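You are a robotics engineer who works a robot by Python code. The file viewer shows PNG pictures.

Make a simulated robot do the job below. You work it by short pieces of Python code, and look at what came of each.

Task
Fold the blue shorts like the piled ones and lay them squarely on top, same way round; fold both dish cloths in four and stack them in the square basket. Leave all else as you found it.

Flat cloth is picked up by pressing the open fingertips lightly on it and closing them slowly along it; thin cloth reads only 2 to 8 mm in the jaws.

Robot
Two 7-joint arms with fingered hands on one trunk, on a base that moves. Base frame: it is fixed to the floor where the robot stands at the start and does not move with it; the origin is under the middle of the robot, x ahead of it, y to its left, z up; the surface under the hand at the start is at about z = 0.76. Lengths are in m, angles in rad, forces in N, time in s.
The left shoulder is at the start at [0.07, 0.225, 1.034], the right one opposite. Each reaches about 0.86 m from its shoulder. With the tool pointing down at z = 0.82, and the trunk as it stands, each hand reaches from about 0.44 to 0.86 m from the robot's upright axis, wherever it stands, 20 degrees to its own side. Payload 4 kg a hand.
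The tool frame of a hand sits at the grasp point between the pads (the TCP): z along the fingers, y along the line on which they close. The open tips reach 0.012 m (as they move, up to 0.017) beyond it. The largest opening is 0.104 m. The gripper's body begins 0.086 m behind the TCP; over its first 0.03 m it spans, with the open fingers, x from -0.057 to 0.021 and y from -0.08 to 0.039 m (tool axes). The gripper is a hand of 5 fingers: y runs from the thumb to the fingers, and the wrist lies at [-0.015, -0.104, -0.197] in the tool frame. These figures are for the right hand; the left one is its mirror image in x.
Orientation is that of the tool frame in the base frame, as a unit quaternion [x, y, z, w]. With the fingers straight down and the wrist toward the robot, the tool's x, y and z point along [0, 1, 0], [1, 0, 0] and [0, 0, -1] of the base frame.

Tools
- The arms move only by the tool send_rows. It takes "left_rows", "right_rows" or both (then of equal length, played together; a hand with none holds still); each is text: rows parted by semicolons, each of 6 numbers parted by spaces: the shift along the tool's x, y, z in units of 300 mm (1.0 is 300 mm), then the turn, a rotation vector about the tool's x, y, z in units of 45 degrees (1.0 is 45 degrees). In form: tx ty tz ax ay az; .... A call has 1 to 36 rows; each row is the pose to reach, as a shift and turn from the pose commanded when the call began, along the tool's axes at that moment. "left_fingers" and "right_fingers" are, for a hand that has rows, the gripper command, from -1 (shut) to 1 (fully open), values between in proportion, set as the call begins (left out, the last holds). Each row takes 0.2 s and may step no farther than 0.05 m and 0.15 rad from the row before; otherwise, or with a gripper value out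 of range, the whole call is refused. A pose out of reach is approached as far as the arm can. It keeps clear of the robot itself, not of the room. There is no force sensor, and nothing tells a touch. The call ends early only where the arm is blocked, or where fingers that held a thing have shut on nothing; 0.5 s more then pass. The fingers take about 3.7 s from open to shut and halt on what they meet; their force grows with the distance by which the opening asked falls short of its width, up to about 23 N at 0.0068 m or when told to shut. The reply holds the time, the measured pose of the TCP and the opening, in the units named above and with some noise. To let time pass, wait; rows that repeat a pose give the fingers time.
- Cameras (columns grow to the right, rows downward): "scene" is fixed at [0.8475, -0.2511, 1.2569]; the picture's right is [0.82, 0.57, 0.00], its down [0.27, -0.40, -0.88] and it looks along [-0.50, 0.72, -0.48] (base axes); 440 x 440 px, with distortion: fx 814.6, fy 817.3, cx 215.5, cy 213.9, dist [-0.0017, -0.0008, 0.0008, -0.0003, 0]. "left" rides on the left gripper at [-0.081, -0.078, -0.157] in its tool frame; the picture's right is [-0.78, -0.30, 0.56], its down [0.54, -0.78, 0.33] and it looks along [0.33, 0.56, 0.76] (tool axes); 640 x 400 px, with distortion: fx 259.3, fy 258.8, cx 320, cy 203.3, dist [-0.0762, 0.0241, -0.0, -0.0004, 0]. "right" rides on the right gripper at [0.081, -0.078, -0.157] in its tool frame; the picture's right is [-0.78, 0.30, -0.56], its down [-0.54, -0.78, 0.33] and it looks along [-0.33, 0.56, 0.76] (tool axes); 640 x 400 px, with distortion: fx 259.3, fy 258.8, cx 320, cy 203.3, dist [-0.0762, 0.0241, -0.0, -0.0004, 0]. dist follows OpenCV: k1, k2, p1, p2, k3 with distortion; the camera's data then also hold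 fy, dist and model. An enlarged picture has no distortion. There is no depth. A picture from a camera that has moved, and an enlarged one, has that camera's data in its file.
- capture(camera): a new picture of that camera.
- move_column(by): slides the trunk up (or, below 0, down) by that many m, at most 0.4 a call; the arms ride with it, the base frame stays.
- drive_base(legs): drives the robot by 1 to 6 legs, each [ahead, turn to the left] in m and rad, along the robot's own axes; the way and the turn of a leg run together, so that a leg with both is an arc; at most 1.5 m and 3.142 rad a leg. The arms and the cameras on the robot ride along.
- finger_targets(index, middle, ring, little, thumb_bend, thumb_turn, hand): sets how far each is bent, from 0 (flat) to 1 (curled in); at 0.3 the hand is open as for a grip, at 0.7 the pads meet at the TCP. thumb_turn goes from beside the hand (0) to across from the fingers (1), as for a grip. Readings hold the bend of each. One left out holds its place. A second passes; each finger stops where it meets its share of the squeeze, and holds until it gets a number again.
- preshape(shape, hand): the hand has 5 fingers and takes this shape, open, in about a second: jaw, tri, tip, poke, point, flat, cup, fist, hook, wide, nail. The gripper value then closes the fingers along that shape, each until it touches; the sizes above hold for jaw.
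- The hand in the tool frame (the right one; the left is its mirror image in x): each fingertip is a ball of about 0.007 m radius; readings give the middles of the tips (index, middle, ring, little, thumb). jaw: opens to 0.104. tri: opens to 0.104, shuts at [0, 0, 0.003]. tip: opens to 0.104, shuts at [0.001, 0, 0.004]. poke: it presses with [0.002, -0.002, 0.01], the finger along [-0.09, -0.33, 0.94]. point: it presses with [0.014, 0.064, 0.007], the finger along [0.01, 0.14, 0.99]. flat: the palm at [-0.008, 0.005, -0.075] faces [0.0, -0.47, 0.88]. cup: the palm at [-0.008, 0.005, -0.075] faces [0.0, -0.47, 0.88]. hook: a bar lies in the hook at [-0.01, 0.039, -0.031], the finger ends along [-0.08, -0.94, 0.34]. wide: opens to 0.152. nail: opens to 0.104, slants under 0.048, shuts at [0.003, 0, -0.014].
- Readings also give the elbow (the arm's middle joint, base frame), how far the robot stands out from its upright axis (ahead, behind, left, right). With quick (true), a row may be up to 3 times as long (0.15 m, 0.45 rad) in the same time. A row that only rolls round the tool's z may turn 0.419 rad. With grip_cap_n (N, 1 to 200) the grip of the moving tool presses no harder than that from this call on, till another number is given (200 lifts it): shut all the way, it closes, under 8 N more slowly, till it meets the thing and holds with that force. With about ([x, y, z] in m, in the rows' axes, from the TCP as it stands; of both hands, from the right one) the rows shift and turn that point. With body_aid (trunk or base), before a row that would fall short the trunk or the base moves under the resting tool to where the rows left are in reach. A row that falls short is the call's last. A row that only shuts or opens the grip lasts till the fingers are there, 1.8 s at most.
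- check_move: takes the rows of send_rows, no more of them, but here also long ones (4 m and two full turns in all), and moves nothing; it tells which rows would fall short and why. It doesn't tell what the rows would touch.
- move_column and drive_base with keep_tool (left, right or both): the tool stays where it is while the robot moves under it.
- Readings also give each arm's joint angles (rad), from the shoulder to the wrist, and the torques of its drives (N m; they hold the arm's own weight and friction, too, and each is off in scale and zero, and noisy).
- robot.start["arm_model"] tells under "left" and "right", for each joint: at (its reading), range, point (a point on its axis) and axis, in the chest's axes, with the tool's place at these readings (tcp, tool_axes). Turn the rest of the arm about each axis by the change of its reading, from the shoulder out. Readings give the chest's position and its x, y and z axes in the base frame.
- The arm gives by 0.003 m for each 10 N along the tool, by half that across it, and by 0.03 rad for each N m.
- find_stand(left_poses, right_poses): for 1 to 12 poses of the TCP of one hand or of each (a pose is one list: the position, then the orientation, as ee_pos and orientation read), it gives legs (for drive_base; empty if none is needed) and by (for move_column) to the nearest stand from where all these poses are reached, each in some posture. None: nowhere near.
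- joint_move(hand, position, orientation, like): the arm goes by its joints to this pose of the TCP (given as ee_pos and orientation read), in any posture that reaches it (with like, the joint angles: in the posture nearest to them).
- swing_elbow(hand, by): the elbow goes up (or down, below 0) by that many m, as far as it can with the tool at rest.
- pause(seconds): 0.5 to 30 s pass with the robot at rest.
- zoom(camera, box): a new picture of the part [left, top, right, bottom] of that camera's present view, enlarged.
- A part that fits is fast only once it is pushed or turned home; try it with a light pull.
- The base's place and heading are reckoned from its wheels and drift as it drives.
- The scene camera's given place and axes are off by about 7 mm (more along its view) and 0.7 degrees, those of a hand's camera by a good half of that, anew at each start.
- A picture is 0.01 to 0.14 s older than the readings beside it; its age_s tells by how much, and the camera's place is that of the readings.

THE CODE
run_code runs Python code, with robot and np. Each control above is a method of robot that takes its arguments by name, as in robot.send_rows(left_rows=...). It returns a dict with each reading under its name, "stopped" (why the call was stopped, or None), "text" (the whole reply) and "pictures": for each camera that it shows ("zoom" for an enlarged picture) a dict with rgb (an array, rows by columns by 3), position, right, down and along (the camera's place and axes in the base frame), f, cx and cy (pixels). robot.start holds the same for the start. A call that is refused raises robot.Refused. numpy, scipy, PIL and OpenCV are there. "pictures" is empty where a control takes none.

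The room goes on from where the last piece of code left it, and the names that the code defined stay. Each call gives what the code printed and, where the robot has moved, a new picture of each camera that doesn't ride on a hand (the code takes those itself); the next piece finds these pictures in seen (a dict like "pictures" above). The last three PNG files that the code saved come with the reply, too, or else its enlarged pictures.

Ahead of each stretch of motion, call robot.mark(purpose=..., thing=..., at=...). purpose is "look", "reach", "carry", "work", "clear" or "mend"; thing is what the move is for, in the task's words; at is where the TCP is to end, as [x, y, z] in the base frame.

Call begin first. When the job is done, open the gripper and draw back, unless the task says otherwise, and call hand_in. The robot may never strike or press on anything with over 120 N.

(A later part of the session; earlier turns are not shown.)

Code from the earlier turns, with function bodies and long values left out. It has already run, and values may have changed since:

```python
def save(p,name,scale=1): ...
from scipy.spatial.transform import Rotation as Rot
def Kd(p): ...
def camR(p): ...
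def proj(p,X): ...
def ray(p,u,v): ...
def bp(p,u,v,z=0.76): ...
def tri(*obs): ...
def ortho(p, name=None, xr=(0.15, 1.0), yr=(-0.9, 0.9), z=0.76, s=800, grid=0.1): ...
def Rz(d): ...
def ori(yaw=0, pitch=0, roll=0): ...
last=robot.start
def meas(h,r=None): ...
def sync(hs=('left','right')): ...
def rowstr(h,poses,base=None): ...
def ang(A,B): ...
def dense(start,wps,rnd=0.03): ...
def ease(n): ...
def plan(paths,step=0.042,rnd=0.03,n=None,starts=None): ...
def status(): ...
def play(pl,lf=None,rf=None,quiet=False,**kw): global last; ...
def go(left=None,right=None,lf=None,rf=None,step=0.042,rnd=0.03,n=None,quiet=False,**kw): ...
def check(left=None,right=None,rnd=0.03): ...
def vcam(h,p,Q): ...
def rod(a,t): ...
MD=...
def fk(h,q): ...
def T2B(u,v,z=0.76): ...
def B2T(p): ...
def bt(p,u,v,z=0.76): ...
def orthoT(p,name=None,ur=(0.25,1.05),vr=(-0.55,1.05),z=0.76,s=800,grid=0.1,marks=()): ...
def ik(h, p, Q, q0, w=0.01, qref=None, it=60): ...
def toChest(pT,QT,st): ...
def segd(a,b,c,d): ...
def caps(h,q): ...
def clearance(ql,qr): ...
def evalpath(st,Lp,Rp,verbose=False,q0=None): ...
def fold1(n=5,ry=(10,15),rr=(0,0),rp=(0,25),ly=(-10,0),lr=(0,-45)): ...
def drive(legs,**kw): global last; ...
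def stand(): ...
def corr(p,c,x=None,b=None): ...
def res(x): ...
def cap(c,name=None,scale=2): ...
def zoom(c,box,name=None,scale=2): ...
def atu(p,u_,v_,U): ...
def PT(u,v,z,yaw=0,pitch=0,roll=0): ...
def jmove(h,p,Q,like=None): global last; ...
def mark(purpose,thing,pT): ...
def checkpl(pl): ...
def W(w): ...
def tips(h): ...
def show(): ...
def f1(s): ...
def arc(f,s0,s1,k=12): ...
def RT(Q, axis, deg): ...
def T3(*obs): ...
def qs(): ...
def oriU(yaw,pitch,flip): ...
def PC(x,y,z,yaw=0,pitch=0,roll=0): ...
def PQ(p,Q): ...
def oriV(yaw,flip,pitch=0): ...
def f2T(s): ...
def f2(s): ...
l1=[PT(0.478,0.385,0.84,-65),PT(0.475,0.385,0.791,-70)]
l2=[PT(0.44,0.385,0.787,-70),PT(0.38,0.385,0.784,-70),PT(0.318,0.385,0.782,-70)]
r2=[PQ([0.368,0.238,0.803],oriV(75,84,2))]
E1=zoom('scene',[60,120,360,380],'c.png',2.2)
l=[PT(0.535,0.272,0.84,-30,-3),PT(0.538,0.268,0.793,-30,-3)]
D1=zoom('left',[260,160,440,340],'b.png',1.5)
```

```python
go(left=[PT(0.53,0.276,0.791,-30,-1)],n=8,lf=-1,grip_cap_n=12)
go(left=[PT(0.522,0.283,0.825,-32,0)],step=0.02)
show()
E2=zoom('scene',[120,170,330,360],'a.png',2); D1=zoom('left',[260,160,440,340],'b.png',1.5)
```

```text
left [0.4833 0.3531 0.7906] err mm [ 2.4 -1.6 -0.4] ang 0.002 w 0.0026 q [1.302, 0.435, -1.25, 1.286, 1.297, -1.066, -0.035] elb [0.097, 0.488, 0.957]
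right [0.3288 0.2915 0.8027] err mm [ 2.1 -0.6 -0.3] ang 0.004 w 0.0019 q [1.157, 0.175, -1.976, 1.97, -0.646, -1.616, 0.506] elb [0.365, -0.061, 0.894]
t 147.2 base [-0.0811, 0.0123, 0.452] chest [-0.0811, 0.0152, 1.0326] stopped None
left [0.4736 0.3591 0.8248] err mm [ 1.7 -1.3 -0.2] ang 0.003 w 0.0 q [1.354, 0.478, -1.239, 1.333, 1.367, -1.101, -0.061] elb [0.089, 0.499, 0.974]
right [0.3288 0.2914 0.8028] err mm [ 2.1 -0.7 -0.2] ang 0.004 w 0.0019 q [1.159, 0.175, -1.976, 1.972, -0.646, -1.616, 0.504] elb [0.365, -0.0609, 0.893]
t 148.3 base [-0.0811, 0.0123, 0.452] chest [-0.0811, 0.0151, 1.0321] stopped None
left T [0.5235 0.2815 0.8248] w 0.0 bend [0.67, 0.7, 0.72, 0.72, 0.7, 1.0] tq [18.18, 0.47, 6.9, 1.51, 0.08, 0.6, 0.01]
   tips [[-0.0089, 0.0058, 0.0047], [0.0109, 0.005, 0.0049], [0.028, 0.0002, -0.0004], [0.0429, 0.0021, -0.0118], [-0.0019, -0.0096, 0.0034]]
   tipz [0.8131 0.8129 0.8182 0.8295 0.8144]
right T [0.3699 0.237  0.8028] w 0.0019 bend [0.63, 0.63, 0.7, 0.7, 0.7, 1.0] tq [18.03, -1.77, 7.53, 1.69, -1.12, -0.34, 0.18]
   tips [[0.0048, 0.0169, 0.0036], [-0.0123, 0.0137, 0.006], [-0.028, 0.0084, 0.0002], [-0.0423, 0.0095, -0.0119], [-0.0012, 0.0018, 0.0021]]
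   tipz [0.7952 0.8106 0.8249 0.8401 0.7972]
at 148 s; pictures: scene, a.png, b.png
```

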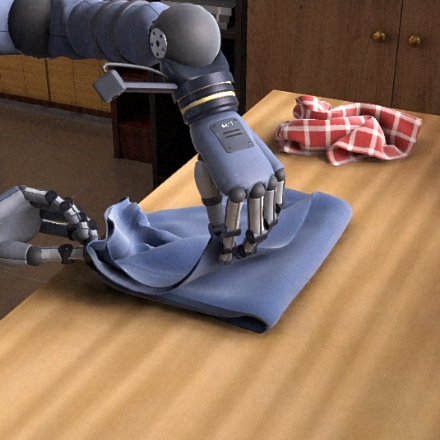

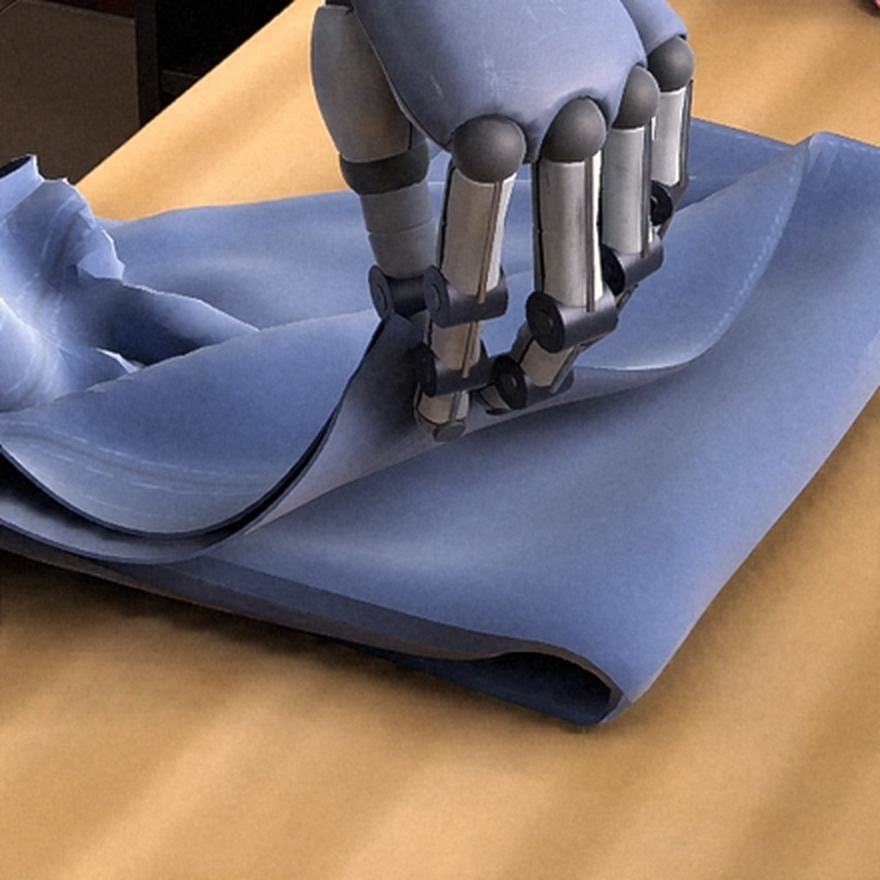

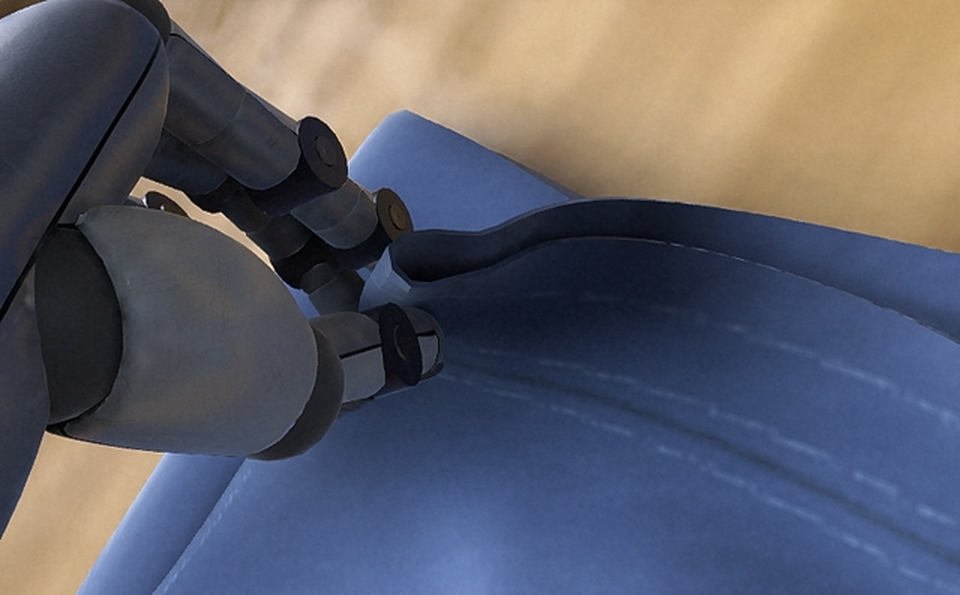

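```python
mark('work','blue shorts',(0.348,0.39,0.805))
l=[PT(0.49,0.305,0.87,-34,5),PT(0.44,0.345,0.882,-36,20),PT(0.39,0.375,0.85,-36,38),PT(0.35,0.39,0.806,-36,48)]
r_=check(left=l)
if 'every row is in reach' in r_['text']: go(left=l,step=0.03)
E2=zoom('scene',[60,120,360,380],'a.png',2.2); D1=cap('left','b.png',1.5)
```

```text
every row is in reach
left fingertips at the last pose, as now bent (base frame): [[0.291, 0.428, 0.806], [0.299, 0.445, 0.805], [0.3, 0.463, 0.805], [0.3, 0.48, 0.814], [0.284, 0.439, 0.795]]
left [0.2874 0.4386 0.8055] err mm [ 2.  -0.9 -0.5] ang 0.006 w 0.0 q [0.122, 1.072, -0.325, 1.878, 2.466, -0.506, -1.445] elb [-0.208, 0.523, 0.873]
right [0.3288 0.2915 0.8027] err mm [ 2.1 -0.6 -0.3] ang 0.004 w 0.0019 q [1.159, 0.175, -1.976, 1.97, -0.646, -1.616, 0.504] elb [0.365, -0.061, 0.894]
t 151.1 base [-0.0811, 0.0123, 0.452] chest [-0.0812, 0.0153, 1.0323] stopped None
at 151 s; pictures: scene, a.png, b.png
```

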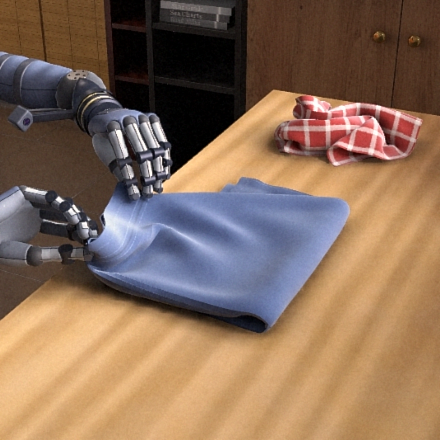

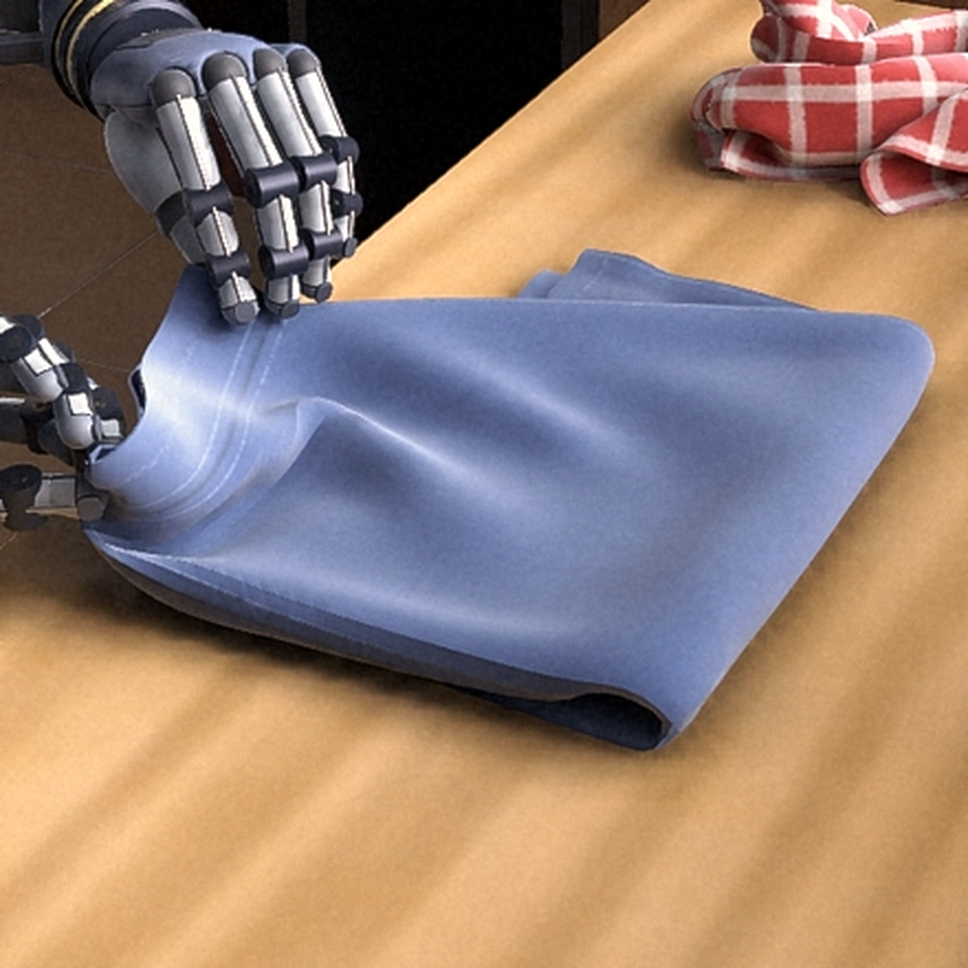

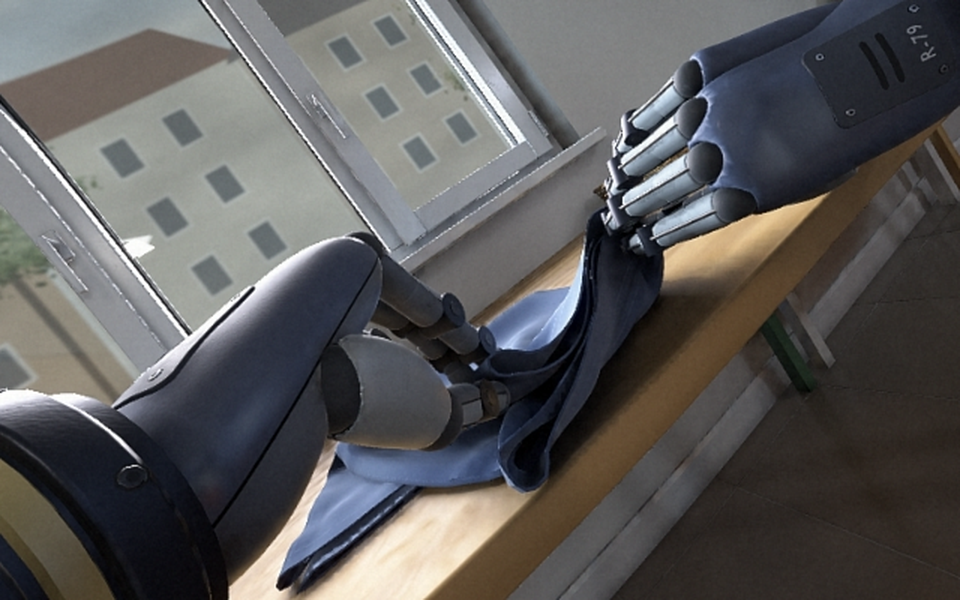

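```python
mark('clear','blue shorts',(0.42,0.45,0.97))
go(left=[PT(0.348,0.398,0.803,-36,48)],right=[PQ([0.362,0.234,0.797],oriV(75,86,2))],lf=W(0.035),rf=W(0.04),n=5,quiet=True)
l=[PT(0.305,0.425,0.815,-36,45),PT(0.30,0.43,0.87,-30,30),PT(0.40,0.45,0.97,-5,-3,-10)]
r=[PQ([0.315,0.232,0.802],oriV(75,84,2)),PQ([0.31,0.20,0.86],oriV(70,60,2)),PT(0.47,0.17,0.96,25,0,5)]
r_=check(left=l,right=r)
if 'every row is in reach' in r_['text']: go(left=l,right=r,lf=W(0.045),rf=W(0.045))
E2=zoom('scene',[60,120,360,380],'a.png',2.2); D1=cap('left','b.png',1.5); D2=cap('right')
orthoT(D1,'c.png',(0.25,0.65),(0.15,0.6),0.78,2000,0.05)
```

```text
every row is in reach
left fingertips at the last pose, as now bent (base frame): [[0.353, 0.5, 0.965], [0.35, 0.517, 0.962], [0.35, 0.533, 0.962], [0.352, 0.551, 0.973], [0.301, 0.503, 0.967]]
right fingertips at the last pose, as now bent (base frame): [[0.459, 0.26, 0.956], [0.468, 0.246, 0.955], [0.478, 0.232, 0.957], [0.488, 0.22, 0.968], [0.416, 0.225, 0.957]]
left [0.3276 0.5051 0.9686] err mm [ 2.  -1.4 -1.4] ang 0.002 w 0.0456 q [-0.642, 2.356, 0.581, 1.585, 2.361, -0.777, -0.005] elb [-0.075, 0.52, 1.216]
right [0.4393 0.2398 0.9598] err mm [ 1.3 -0.9 -0.2] ang 0.005 w 0.0445 q [1.293, 0.265, -0.812, 1.745, 0.785, -1.857, 0.901] elb [0.394, -0.084, 0.958]
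t 156.6 base [-0.0811, 0.0123, 0.452] chest [-0.0812, 0.0151, 1.0326] stopped None
at 157 s; pictures: scene, a.png, b.png, c.png
```

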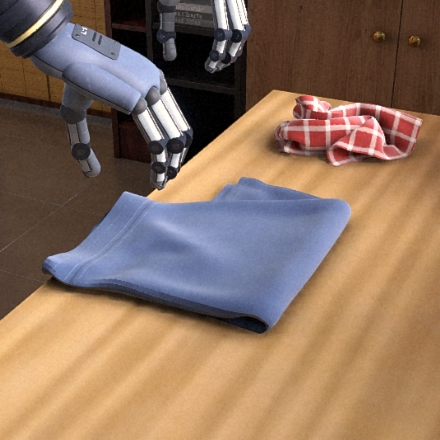

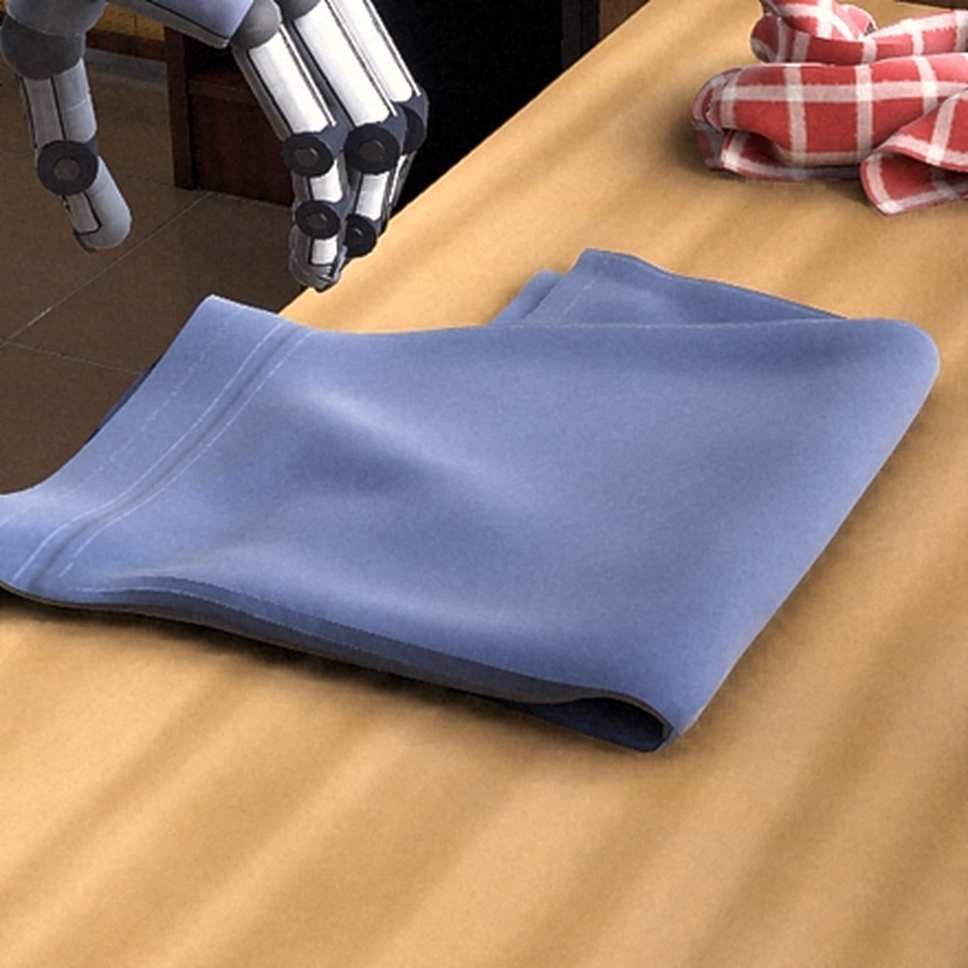

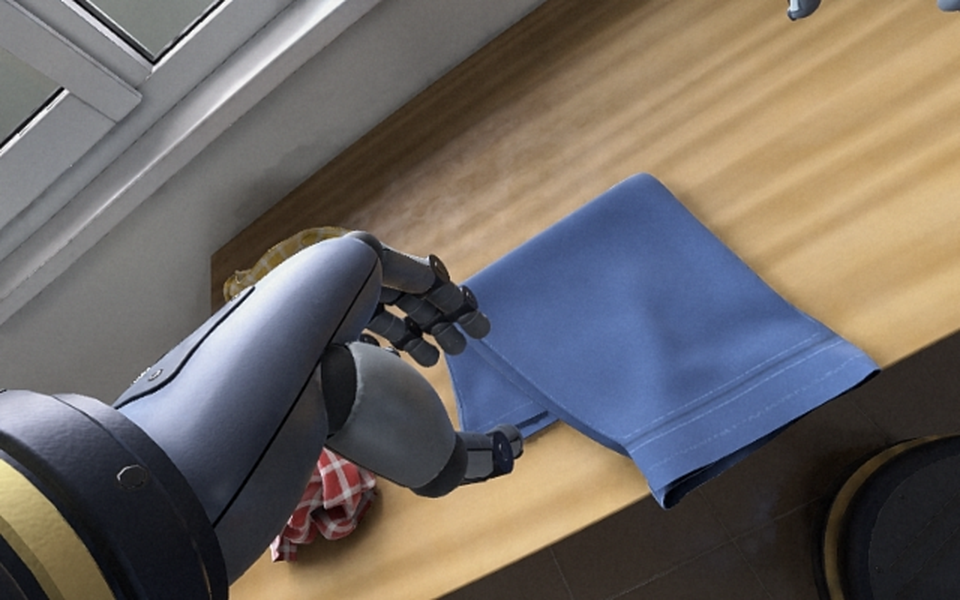

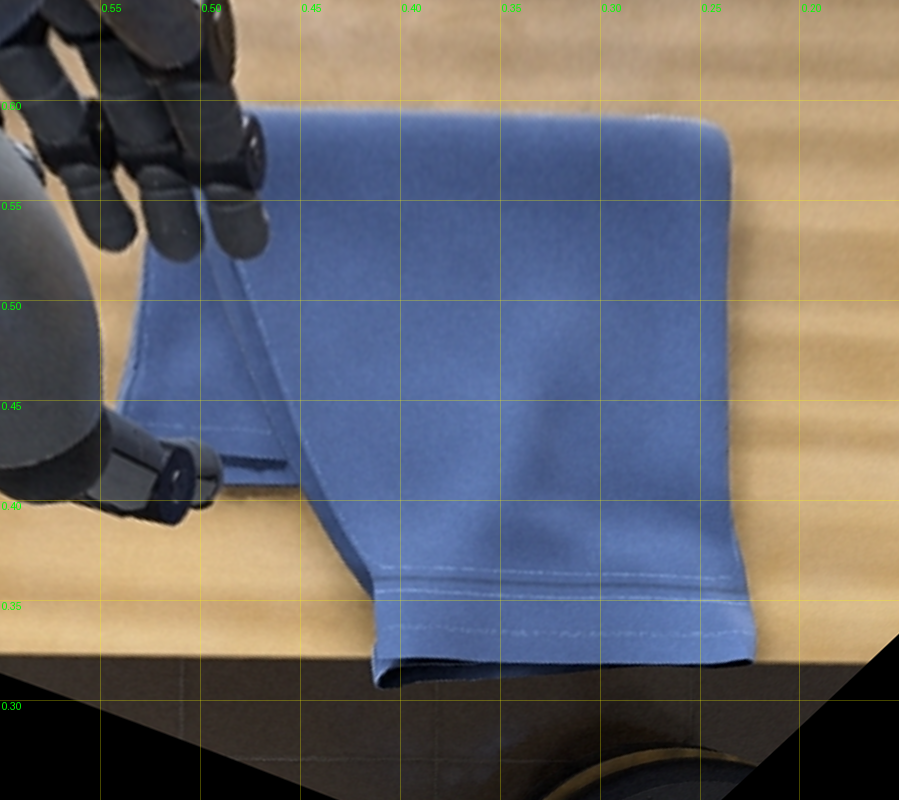

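```python
orthoT(D2,'a.png',(0.25,0.65),(0.15,0.6),0.78,2000,0.05)
l=[PT(0.56,0.472,0.86,-12,-4),PT(0.571,0.472,0.81,-12,-6),PT(0.571,0.472,0.777,-12,-6),PT(0.54,0.472,0.90,-12,0),PT(0.46,0.472,1.07,-12,15)]
r=[PT(0.555,0.268,0.86,12,-4),PT(0.566,0.268,0.81,12,-6),PT(0.566,0.268,0.777,12,-6),PT(0.535,0.268,0.90,12,0),PT(0.455,0.268,1.07,12,15)]
check(left=l,right=r)
def layT(u,z,p): return ([u,-0.228,z],ori(-12,p)),([u,-0.432,z],ori(12,p))
o=[layT(0.33,1.05,5),layT(0.40,0.96,0),layT(0.5,0.885,-8),layT(0.605,0.805,-15)]
for st in [(-0.078,0.027,-25,0),(-0.03,0.005,-25,0),(0.0,-0.015,-28,0),(-0.03,0.0,-35,0),(0.01,-0.03,-35,0),(-0.01,-0.02,-35,0.08)]:
    print(st); evalpath(st,[a for a,b in o],[b for a,b in o],True)
```

```text
left hand would fall short: row 5, 6, 7, 8, 9 (row 5: joint 1, 2 at its end (1 is at the shoulder); short by 0.041 m and 0.035 rad; another posture of the arm reaches the last pose; with body_aid the robot looks for a place from which the rows are in reach)
left fingertips at the last pose, as now bent (base frame): [[0.413, 0.529, 1.073], [0.413, 0.546, 1.073], [0.414, 0.562, 1.076], [0.413, 0.578, 1.089], [0.354, 0.538, 1.058]]
right fingertips at the last pose, as now bent (base frame): [[0.435, 0.351, 1.073], [0.441, 0.335, 1.073], [0.447, 0.319, 1.077], [0.451, 0.304, 1.089], [0.383, 0.325, 1.059]]
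(-0.078, 0.027, -25, 0)
[ 2.35  0.09 -1.75  1.67  1.62 -1.55  1.74] [ 1.77  0.98 -1.19  1.64  1.68 -1.37  0.07] 0.000 0.000 clr 0.024 0.167
[ 2.09  0.17 -1.79  1.63  1.43 -1.47  1.68] [ 1.64  0.82 -1.29  1.47  1.58 -1.26  0.01] 0.000 0.000 clr 0.018 0.222
[ 1.79  0.21 -1.71  1.3   1.31 -1.41  1.35] [ 1.57  0.41 -1.32  0.85  1.51 -1.27 -0.22] 0.000 0.000 clr 0.009 0.284
[ 1.54  0.   -1.54  0.55  1.25 -1.29  0.81] [ 1.5   0.09 -1.36  0.36  1.48 -1.13 -0.4 ] 0.000 0.067 clr 0.015 0.257
(-0.03, 0.005, -25, 0)
[ 2.44  0.09 -1.71  1.8   1.7  -1.57  1.86] [ 1.78  1.1  -1.17  1.84  1.72 -1.38  0.16] 0.000 0.000 clr 0.024 0.128
[ 2.18  0.18 -1.81  1.81  1.5  -1.48  1.83] [ 1.64  0.94 -1.28  1.7   1.58 -1.26  0.13] 0.000 0.000 clr 0.018 0.185
[ 1.86  0.27 -1.76  1.55  1.34 -1.43  1.52] [ 1.56  0.59 -1.36  1.22  1.5  -1.26 -0.02] 0.000 0.000 clr 0.009 0.274
[ 1.58  0.21 -1.63  1.03  1.27 -1.34  1.1 ] [ 1.55 -0.09 -1.29  0.06  1.5  -1.2  -0.61] 0.000 0.040 clr -0.025 0.242
(0.0, -0.015, -28, 0)
[ 2.5   0.15 -1.69  1.93  1.77 -1.6   1.96] [ 1.79  1.09 -1.16  1.92  1.74 -1.38  0.22] 0.000 0.000 clr 0.024 0.101
[ 2.25  0.24 -1.82  1.97  1.55 -1.49  1.95] [ 1.65  0.93 -1.29  1.8   1.57 -1.26  0.21] 0.000 0.000 clr 0.018 0.156
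[ 1.91  0.39 -1.8   1.76  1.36 -1.45  1.66] [ 1.57  0.59 -1.38  1.36  1.5  -1.25  0.07] 0.000 0.000 clr 0.009 0.261
[ 1.61  0.39 -1.68  1.33  1.26 -1.37  1.26] [ 1.52 -0.02 -1.32  0.29  1.47 -1.24 -0.43] 0.000 0.000 clr -0.000 0.255
(-0.03, 0.0, -35, 0)
[ 2.49  0.26 -1.78  1.94  1.75 -1.61  1.95] [ 1.76  0.83 -1.19  1.71  1.7  -1.34  0.13] 0.000 0.000 clr 0.024 0.132
[ 2.23  0.38 -1.87  1.98  1.51 -1.53  1.92] [ 1.65  0.66 -1.3   1.54  1.57 -1.24  0.08] 0.000 0.000 clr 0.018 0.189
[ 1.89  0.54 -1.8   1.75  1.33 -1.47  1.62] [ 1.58  0.27 -1.35  0.97  1.51 -1.26 -0.14] 0.000 0.000 clr 0.009 0.290
[ 1.6   0.53 -1.66  1.31  1.25 -1.37  1.23] [ 1.51 -0.1  -1.4   0.37  1.51 -1.14 -0.38] 0.000 0.055 clr 0.008 0.240
(0.01, -0.03, -35, 0)
[ 2.55  0.26 -1.72  2.06  1.84 -1.64  2.05] [ 1.78  0.92 -1.17  1.89  1.72 -1.35  0.24] 0.000 0.000 clr 0.024 0.087
[ 2.31  0.39 -1.87  2.13  1.59 -1.53  2.04] [ 1.66  0.75 -1.3   1.76  1.56 -1.25  0.22] 0.000 0.000 clr 0.018 0.142
[ 1.96  0.59 -1.84  1.95  1.35 -1.5   1.75] [ 1.58  0.4  -1.39  1.28  1.5  -1.25  0.06] 0.000 0.000 clr 0.009 0.256
[ 1.64  0.64 -1.7   1.56  1.25 -1.39  1.37] [ 1.54 -0.24 -1.34  0.12  1.51 -1.21 -0.49] 0.000 0.010 clr -0.003 0.215
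(-0.01, -0.02, -35, 0.08)
[ 2.41  0.22 -1.83  2.16  1.65 -1.56  2.21] [ 1.59  0.94 -1.19  1.95  1.58 -1.21  0.22] 0.000 0.000 clr 0.024 0.089
[ 2.08  0.38 -1.92  2.14  1.33 -1.53  2.13] [ 1.48  0.73 -1.32  1.73  1.43 -1.14  0.18] 0.000 0.000 clr 0.018 0.163
[ 1.71  0.59 -1.8   1.88  1.13 -1.46  1.75] [ 1.42  0.35 -1.36  1.17  1.39 -1.16 -0.02] 0.000 0.000 clr 0.009 0.277
[ 1.43  0.59 -1.63  1.42  1.1  -1.31  1.32] [ 1.42 -0.3  -1.34  0.06  1.51 -1.05 -0.61] 0.000 0.057 clr -0.020 0.200
at 157 s; pictures: scene, a.png
```

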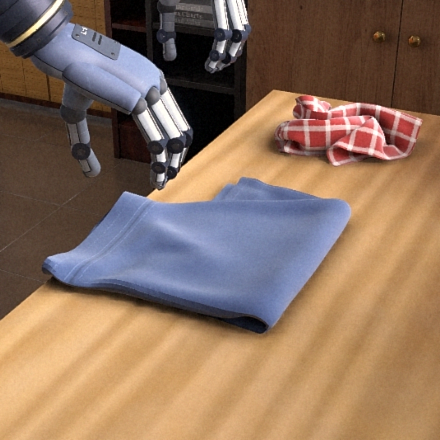

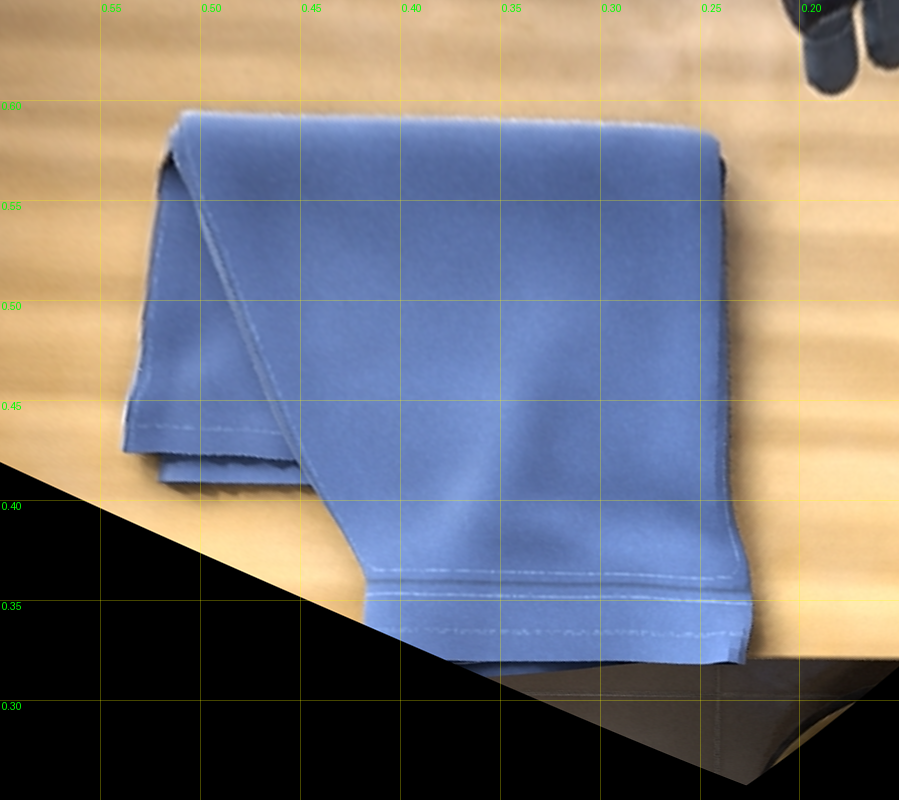

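```python
st=stand(); q0=np.array(last['left_joint angles'])
tg=([0.555,0.472,0.89],ori(-18,-3))
q1,e,a,_=ik('left',*toChest(*tg,st),np.array([1.35,0.6,-1.2,1.2,1.4,-1.1,0])); print(q1,e)
for s in np.linspace(0,1,7):
    p,Q,pts,_=fk('left',q0+(q1-q0)*s); print('   ',Rz(st[2])@p+[st[0],st[1],1.0335],Rz(st[2])@pts[3]+[st[0],st[1],1.0335])
def layT(u,z,p): return ([u,-0.228,z],ori(-18,p)),([u,-0.432,z],ori(18,p))
o=[layT(0.34,1.04,8),layT(0.40,0.96,0),layT(0.5,0.885,-5),layT(0.605,0.805,-8)]
for st in [(0.02,-0.04,-27,0),(0.03,-0.05,-30,0),(0.03,-0.065,-25,0),(0.01,-0.07,-22,0)]:
    print(st); evalpath(st,[a for a,b in o],[b for a,b in o],True)
```

```text
[ 1.5244  0.4945 -1.1775  0.7957  1.4812 -1.2456 -0.3625] 4.429499304872476e-06
    [0.4029 0.4463 0.9697] [0.0081 0.5247 1.2167]
    [0.3215 0.646  1.0149] [-0.1029  0.5591  1.1782]
    [0.2409 0.7504 0.9567] [-0.157   0.5788  1.0891]
    [0.2506 0.7539 0.8503] [-0.1336  0.5861  0.9934]
    [0.3468 0.68   0.7841] [-0.0442  0.5776  0.9378]
    [0.4653 0.5712 0.8   ] [0.0722 0.546  0.9504]
    [0.555  0.472  0.8909] [0.1683 0.4846 1.0276]
(0.02, -0.04, -27, 0)
[ 2.49  0.21 -1.64  2.09  1.7  -1.58  1.98] [ 1.71  1.15 -1.09  2.03  1.78 -1.31  0.18] 0.000 0.000 clr 0.051 0.064
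[ 2.26  0.3  -1.78  2.09  1.53 -1.47  1.92] [ 1.62  0.98 -1.24  1.9   1.62 -1.28  0.17] 0.000 0.000 clr 0.038 0.127
[ 1.92  0.45 -1.79  1.92  1.28 -1.44  1.66] [ 1.54  0.68 -1.35  1.53  1.5  -1.22  0.06] 0.000 0.000 clr 0.029 0.234
[ 1.61  0.5  -1.68  1.59  1.11 -1.34  1.33] [ 1.43  0.3  -1.32  0.92  1.44 -1.16 -0.21] 0.000 0.000 clr 0.024 0.301
(0.03, -0.05, -30, 0)
[ 2.52  0.25 -1.63  2.15  1.75 -1.6   2.03] [ 1.71  1.09 -1.09  2.04  1.77 -1.3   0.2 ] 0.000 0.000 clr 0.051 0.051
[ 2.29  0.36 -1.79  2.18  1.56 -1.49  1.97] [ 1.63  0.91 -1.25  1.91  1.61 -1.27  0.19] 0.000 0.000 clr 0.038 0.114
[ 1.95  0.54 -1.81  2.03  1.29 -1.46  1.71] [ 1.55  0.62 -1.36  1.54  1.5  -1.21  0.08] 0.000 0.000 clr 0.029 0.223
[ 1.62  0.61 -1.69  1.71  1.1  -1.36  1.39] [ 1.44  0.24 -1.34  0.92  1.44 -1.15 -0.19] 0.000 0.000 clr 0.024 0.293
(0.03, -0.065, -25, 0)
[ 2.5   0.23 -1.59  2.15  1.73 -1.58  2.  ] [ 1.73  1.2  -1.07  2.13  1.78 -1.32  0.28] 0.000 0.000 clr 0.051 0.044
[ 2.27  0.32 -1.76  2.16  1.55 -1.47  1.93] [ 1.64  1.03 -1.25  2.01  1.61 -1.28  0.27] 0.000 0.000 clr 0.038 0.108
[ 1.93  0.47 -1.79  1.99  1.29 -1.43  1.67] [ 1.54  0.74 -1.36  1.66  1.47 -1.21  0.17] 0.000 0.000 clr 0.029 0.218
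[ 1.61  0.52 -1.68  1.67  1.1  -1.34  1.34] [ 1.43  0.39 -1.35  1.1   1.41 -1.15 -0.07] 0.000 0.000 clr 0.024 0.307
(0.01, -0.07, -22, 0)
[ 2.46  0.24 -1.6   2.13  1.67 -1.56  1.93] [ 1.74  1.21 -1.08  2.12  1.76 -1.32  0.3 ] 0.000 0.000 clr 0.051 0.058
[ 2.23  0.32 -1.75  2.11  1.5  -1.45  1.85] [ 1.64  1.05 -1.25  2.    1.59 -1.28  0.29] 0.000 0.000 clr 0.038 0.124
[ 1.9   0.44 -1.76  1.91  1.27 -1.41  1.58] [ 1.54  0.76 -1.36  1.64  1.47 -1.21  0.18] 0.000 0.000 clr 0.029 0.234
[ 1.59  0.45 -1.66  1.55  1.11 -1.31  1.25] [ 1.43  0.41 -1.35  1.07  1.41 -1.15 -0.07] 0.000 0.000 clr 0.024 0.310
at 157 s; pictures: none, as the robot has not moved
```

```python
def selfmotion(h,q,sign,n=60):
    q=np.array(q,float); p0,Q0,_,_=fk(h,q); prev=None; out=[]
    for k in range(n):
        pp,QQ,pts,ax=fk(h,q); J=np.vstack([np.cross(ax,pp-pts).T,ax.T]); nv=np.linalg.svd(J)[2][-1]
        if prev is None:
            if (fk(h,q+0.01*nv)[2][3][2]-pts[3][2])*sign<0: nv=-nv
        elif nv@prev<0: nv=-nv
        prev=nv; e=np.concatenate([p0-pp,Rot.from_matrix(Q0@QQ.T).as_rotvec()])
        q=q+0.08*nv+np.linalg.pinv(J)@e; out.append((q.copy(),pts[3]))
        if np.any(q<MD[h]['rg'][:,0]) or np.any(q>MD[h]['rg'][:,1]): break
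    return out
for q,e in selfmotion('left',q0,-1)[::4]: print(np.round(q,2),np.round(e,2))
```

```text
[-0.66  2.33  0.62  1.58  2.31 -0.8   0.02] [0.23 0.45 0.18]
[-0.77  2.25  0.82  1.58  2.14 -0.89  0.12] [0.23 0.47 0.15]
[-0.91  2.19  1.04  1.58  2.   -0.98  0.18] [0.24 0.48 0.13]
[-1.06  2.15  1.26  1.58  1.89 -1.08  0.23] [0.24 0.49 0.1 ]
at 157 s; pictures: none, as the robot has not moved
```

```python
tg=([0.53,0.472,0.93],ori(-18,0))
q1,e,a,_=ik('left',*toChest(*tg,st),np.array([1.35,0.6,-1.2,1.2,1.4,-1.1,0])); print(q1,e)
mark('reach','blue shorts',(0.571,0.472,0.777))
try:
    jmove('left',*PQ(*tg),like=q1)
except robot.Refused as ex: print('refused',ex)
```

```text
[ 1.5678  2.0485 -1.2798  1.4775  1.8525 -1.2885 -0.5041] 2.1561301124052743e-08
left [0.4507 0.5485 0.93  ] err mm [0.1 0.2 0. ] ang 0.005 w 0.0456 q [1.578, 0.623, -1.227, 1.004, 1.55, -1.239, -0.267] elb [0.055, 0.53, 1.041]
right [0.4399 0.2403 0.9599] err mm [ 1.9 -0.4 -0.1] ang 0.005 w 0.0445 q [1.295, 0.265, -0.812, 1.744, 0.785, -1.857, 0.899] elb [0.394, -0.084, 0.958]
t 162.1 base [-0.0811, 0.0123, 0.452] chest [-0.0812, 0.0153, 1.0323] stopped None
at 162 s; pictures: scene
```

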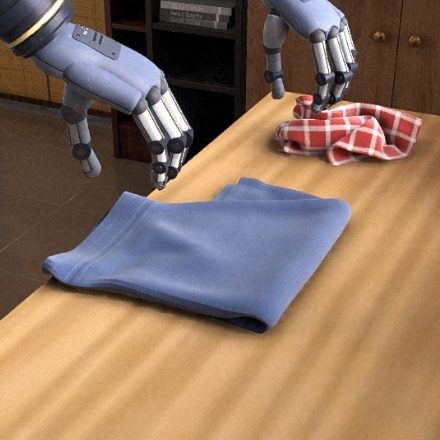

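```python
l=[PT(0.577,0.476,0.82,-18,-6),PT(0.575,0.476,0.777,-18,-6)]
r=[PT(0.571,0.268,0.82,18,-6),PT(0.569,0.268,0.777,18,-6)]
r_=check(left=l+[PT(0.54,0.476,0.90,-18,0),PT(0.46,0.476,1.07,-18,10)],right=r+[PT(0.534,0.268,0.90,18,0),PT(0.454,0.268,1.07,18,10)])
if 'every row is in reach' in r_['text']: go(left=l,right=r,step=0.03); show()
E2=zoom('scene',[160,150,400,360],'a.png',2); D1=cap('left','b.png',1.5); D2=cap('right','c.png',1.5)
```

```text
every row is in reach
left fingertips at the last pose, as now bent (base frame): [[0.41, 0.531, 1.071], [0.411, 0.548, 1.071], [0.414, 0.563, 1.074], [0.417, 0.579, 1.087], [0.351, 0.546, 1.062]]
right fingertips at the last pose, as now bent (base frame): [[0.432, 0.353, 1.071], [0.44, 0.338, 1.071], [0.448, 0.323, 1.075], [0.454, 0.309, 1.087], [0.383, 0.321, 1.061]]
left [0.4948 0.5591 0.7779] err mm [ 0.4 -0.1  0.9] ang 0.004 w 0.0457 q [1.421, 0.323, -1.236, 0.459, 1.532, -1.098, -0.569] elb [0.129, 0.465, 0.992]
right [0.5224 0.3519 0.7773] err mm [ 1.7 -0.9  0.3] ang 0.004 w 0.0449 q [1.312, -0.019, -1.206, 0.911, 0.731, -1.328, 0.867] elb [0.358, 0.007, 0.9559]
t 164.5 base [-0.0811, 0.0123, 0.452] chest [-0.0812, 0.015, 1.0329] stopped None
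left T [0.5753 0.4758 0.7779] w 0.0457 bend [0.52, 0.53, 0.53, 0.53, 0.52, 1.0] tq [19.77, 1.06, 2.66, 1.42, 0.08, 0.32, -0.01]
   tips [[-0.0054, 0.0298, 0.0042], [0.0109, 0.0284, 0.0038], [0.027, 0.0306, 0.0007], [0.043, 0.0321, -0.0122], [-0.0001, -0.0301, 0.0033]]
   tipz [0.7637 0.7642 0.7671 0.7798 0.7707]
right T [0.5706 0.2668 0.7773] w 0.0449 bend [0.53, 0.53, 0.53, 0.52, 0.53, 1.0] tq [26.09, -1.01, 5.81, 1.92, -0.44, 0.37, -0.02]
   tips [[0.0062, 0.0294, 0.004], [-0.0107, 0.0289, 0.0041], [-0.0276, 0.03, -0.0007], [-0.043, 0.0317, -0.0116], [0.0, -0.0303, 0.0031]]
   tipz [0.7633 0.7632 0.7678 0.7785 0.7703]
at 164 s; pictures: scene, a.png, b.png, c.png
```

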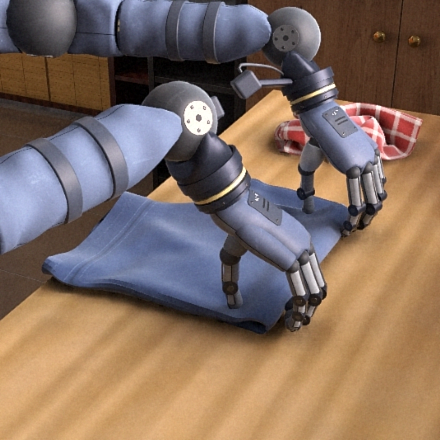

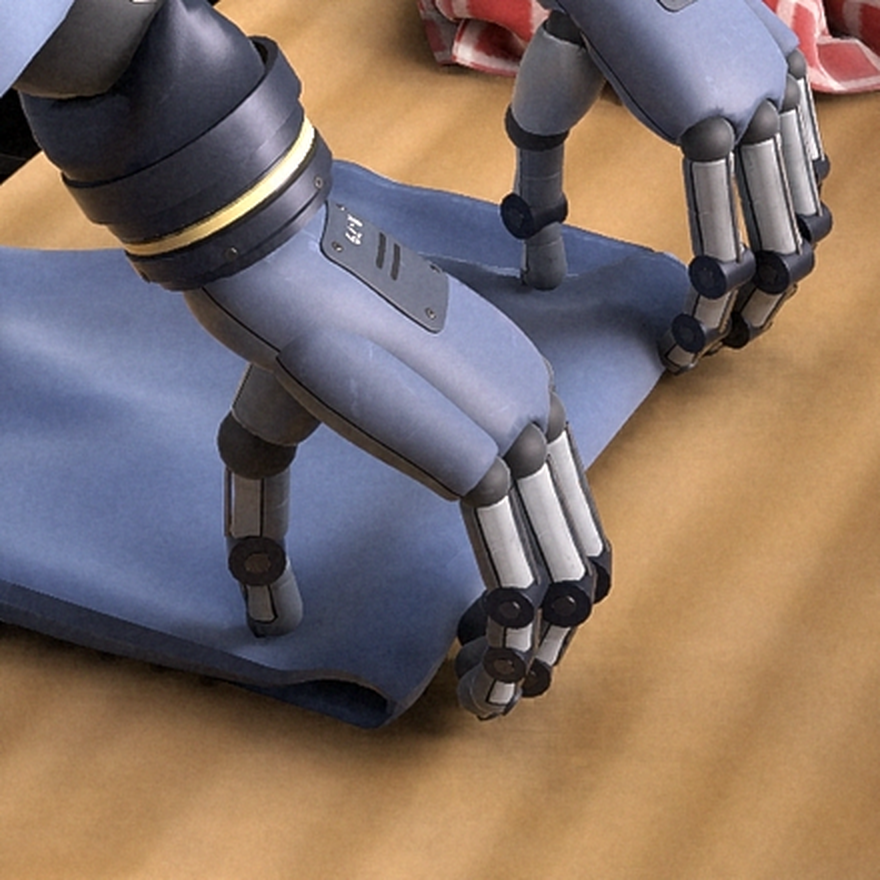

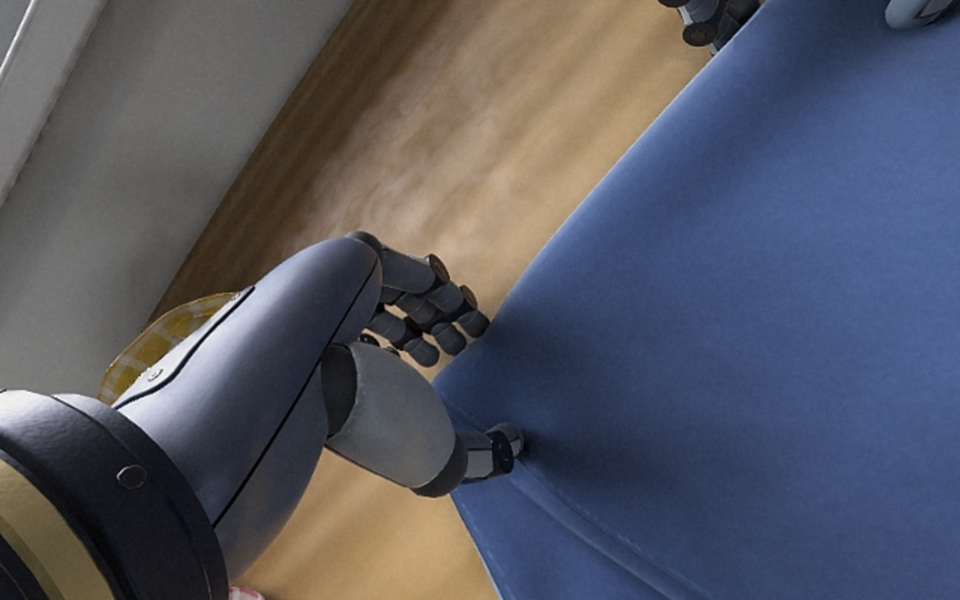

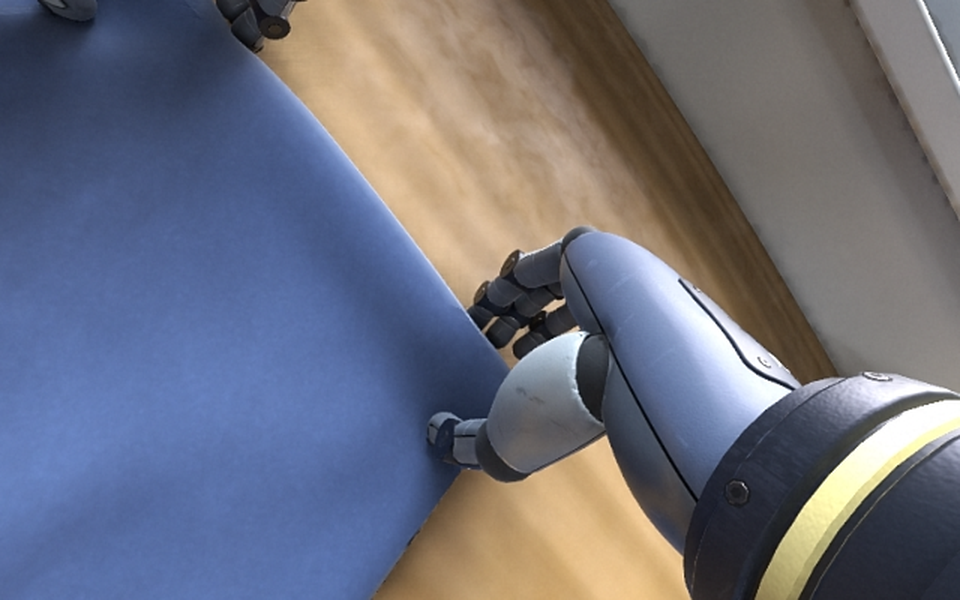

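```python
mark('carry','blue shorts',(0.605,-0.33,0.805))
go(left=[PT(0.560,0.480,0.7745,-18,-5)],right=[PT(0.553,0.264,0.7745,18,-5)],n=8,lf=-1,rf=-1,grip_cap_n=16)
show()
go(left=[PT(0.552,0.480,0.83,-18,-2)],right=[PT(0.545,0.264,0.83,18,-2)],step=0.018)
show()
E2=zoom('scene',[140,130,400,360],'a.png',2.2); D1=cap('left','b.png',1.5); D2=cap('right','c.png',1.5)
```

```text
left [0.4804 0.5589 0.7779] err mm [ 1.4 -2.   3.4] ang 0.001 w 0.0126 q [1.386, 0.431, -1.237, 0.658, 1.513, -1.084, -0.478] elb [0.102, 0.49, 0.983]
right [0.5075 0.346  0.7769] err mm [ 2.  -0.4  2.4] ang 0.002 w 0.0112 q [1.286, 0.023, -1.215, 1.035, 0.702, -1.365, 0.93] elb [0.362, -0.006, 0.947]
t 166.6 base [-0.0811, 0.0123, 0.452] chest [-0.0816, 0.0144, 1.0328] stopped None
left T [0.5611 0.4778 0.7779] w 0.0126 bend [0.65, 0.69, 0.71, 0.71, 0.62, 1.0] tq [16.52, 3.1, 2.53, 0.5, -0.46, 0.24, -0.04]
   tips [[-0.0059, 0.0149, 0.0036], [0.0112, 0.0083, 0.005], [0.0282, 0.0028, 0.0001], [0.0431, 0.0048, -0.0119], [-0.0013, -0.0183, 0.0027]]
   tipz [0.766  0.7652 0.7706 0.7823 0.7698]
right T [0.5549 0.2633 0.7769] w 0.0112 bend [0.63, 0.68, 0.71, 0.71, 0.63, 1.0] tq [22.59, -0.78, 4.46, 0.93, -0.31, -0.41, -0.2]
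   tips [[0.0067, 0.0159, 0.0044], [-0.0106, 0.008, 0.0055], [-0.0279, 0.0003, 0.0005], [-0.0426, 0.0037, -0.0123], [0.0012, -0.0169, 0.0032]]
   tipz [0.7642 0.7637 0.7693 0.7818 0.7682]
left [0.471  0.5589 0.8295] err mm [-0.1 -0.7 -0.5] ang 0.006 w 0.0066 q [1.442, 0.538, -1.251, 0.838, 1.539, -1.112, -0.391] elb [0.078, 0.513, 1.001]
right [0.4995 0.3448 0.8296] err mm [ 1.9 -0.3 -0.4] ang 0.005 w 0.0049 q [1.34, 0.052, -1.183, 1.161, 0.691, -1.461, 0.965] elb [0.37, -0.013, 0.964]
t 168.1 base [-0.0811, 0.0123, 0.452] chest [-0.081, 0.0152, 1.0323] stopped None
left T [0.5518 0.4793 0.8295] w 0.0066 bend [0.67, 0.7, 0.71, 0.71, 0.66, 1.0] tq [20.06, 3.48, 5.11, 0.69, -0.38, 0.58, -0.01]
   tips [[-0.0065, 0.0115, 0.0039], [0.0106, 0.0072, 0.0042], [0.0282, 0.0028, 0.0001], [0.0421, 0.005, -0.0116], [-0.003, -0.0103, 0.0018]]
   tipz [0.8182 0.818  0.8223 0.8339 0.8211]
right T [0.5468 0.2634 0.8296] w 0.0049 bend [0.68, 0.7, 0.71, 0.71, 0.66, 1.0] tq [27.37, 0.13, 7.25, 1.02, -0.83, -0.13, -0.17]
   tips [[0.0047, 0.0125, 0.0029], [-0.0115, 0.0045, 0.0046], [-0.0274, 0.0027, 0.0001], [-0.0426, 0.0037, -0.0123], [0.0021, -0.011, 0.0017]]
   tipz [0.8193 0.8179 0.8225 0.8349 0.8212]
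at 168 s; pictures: scene, a.png, b.png, c.png
```

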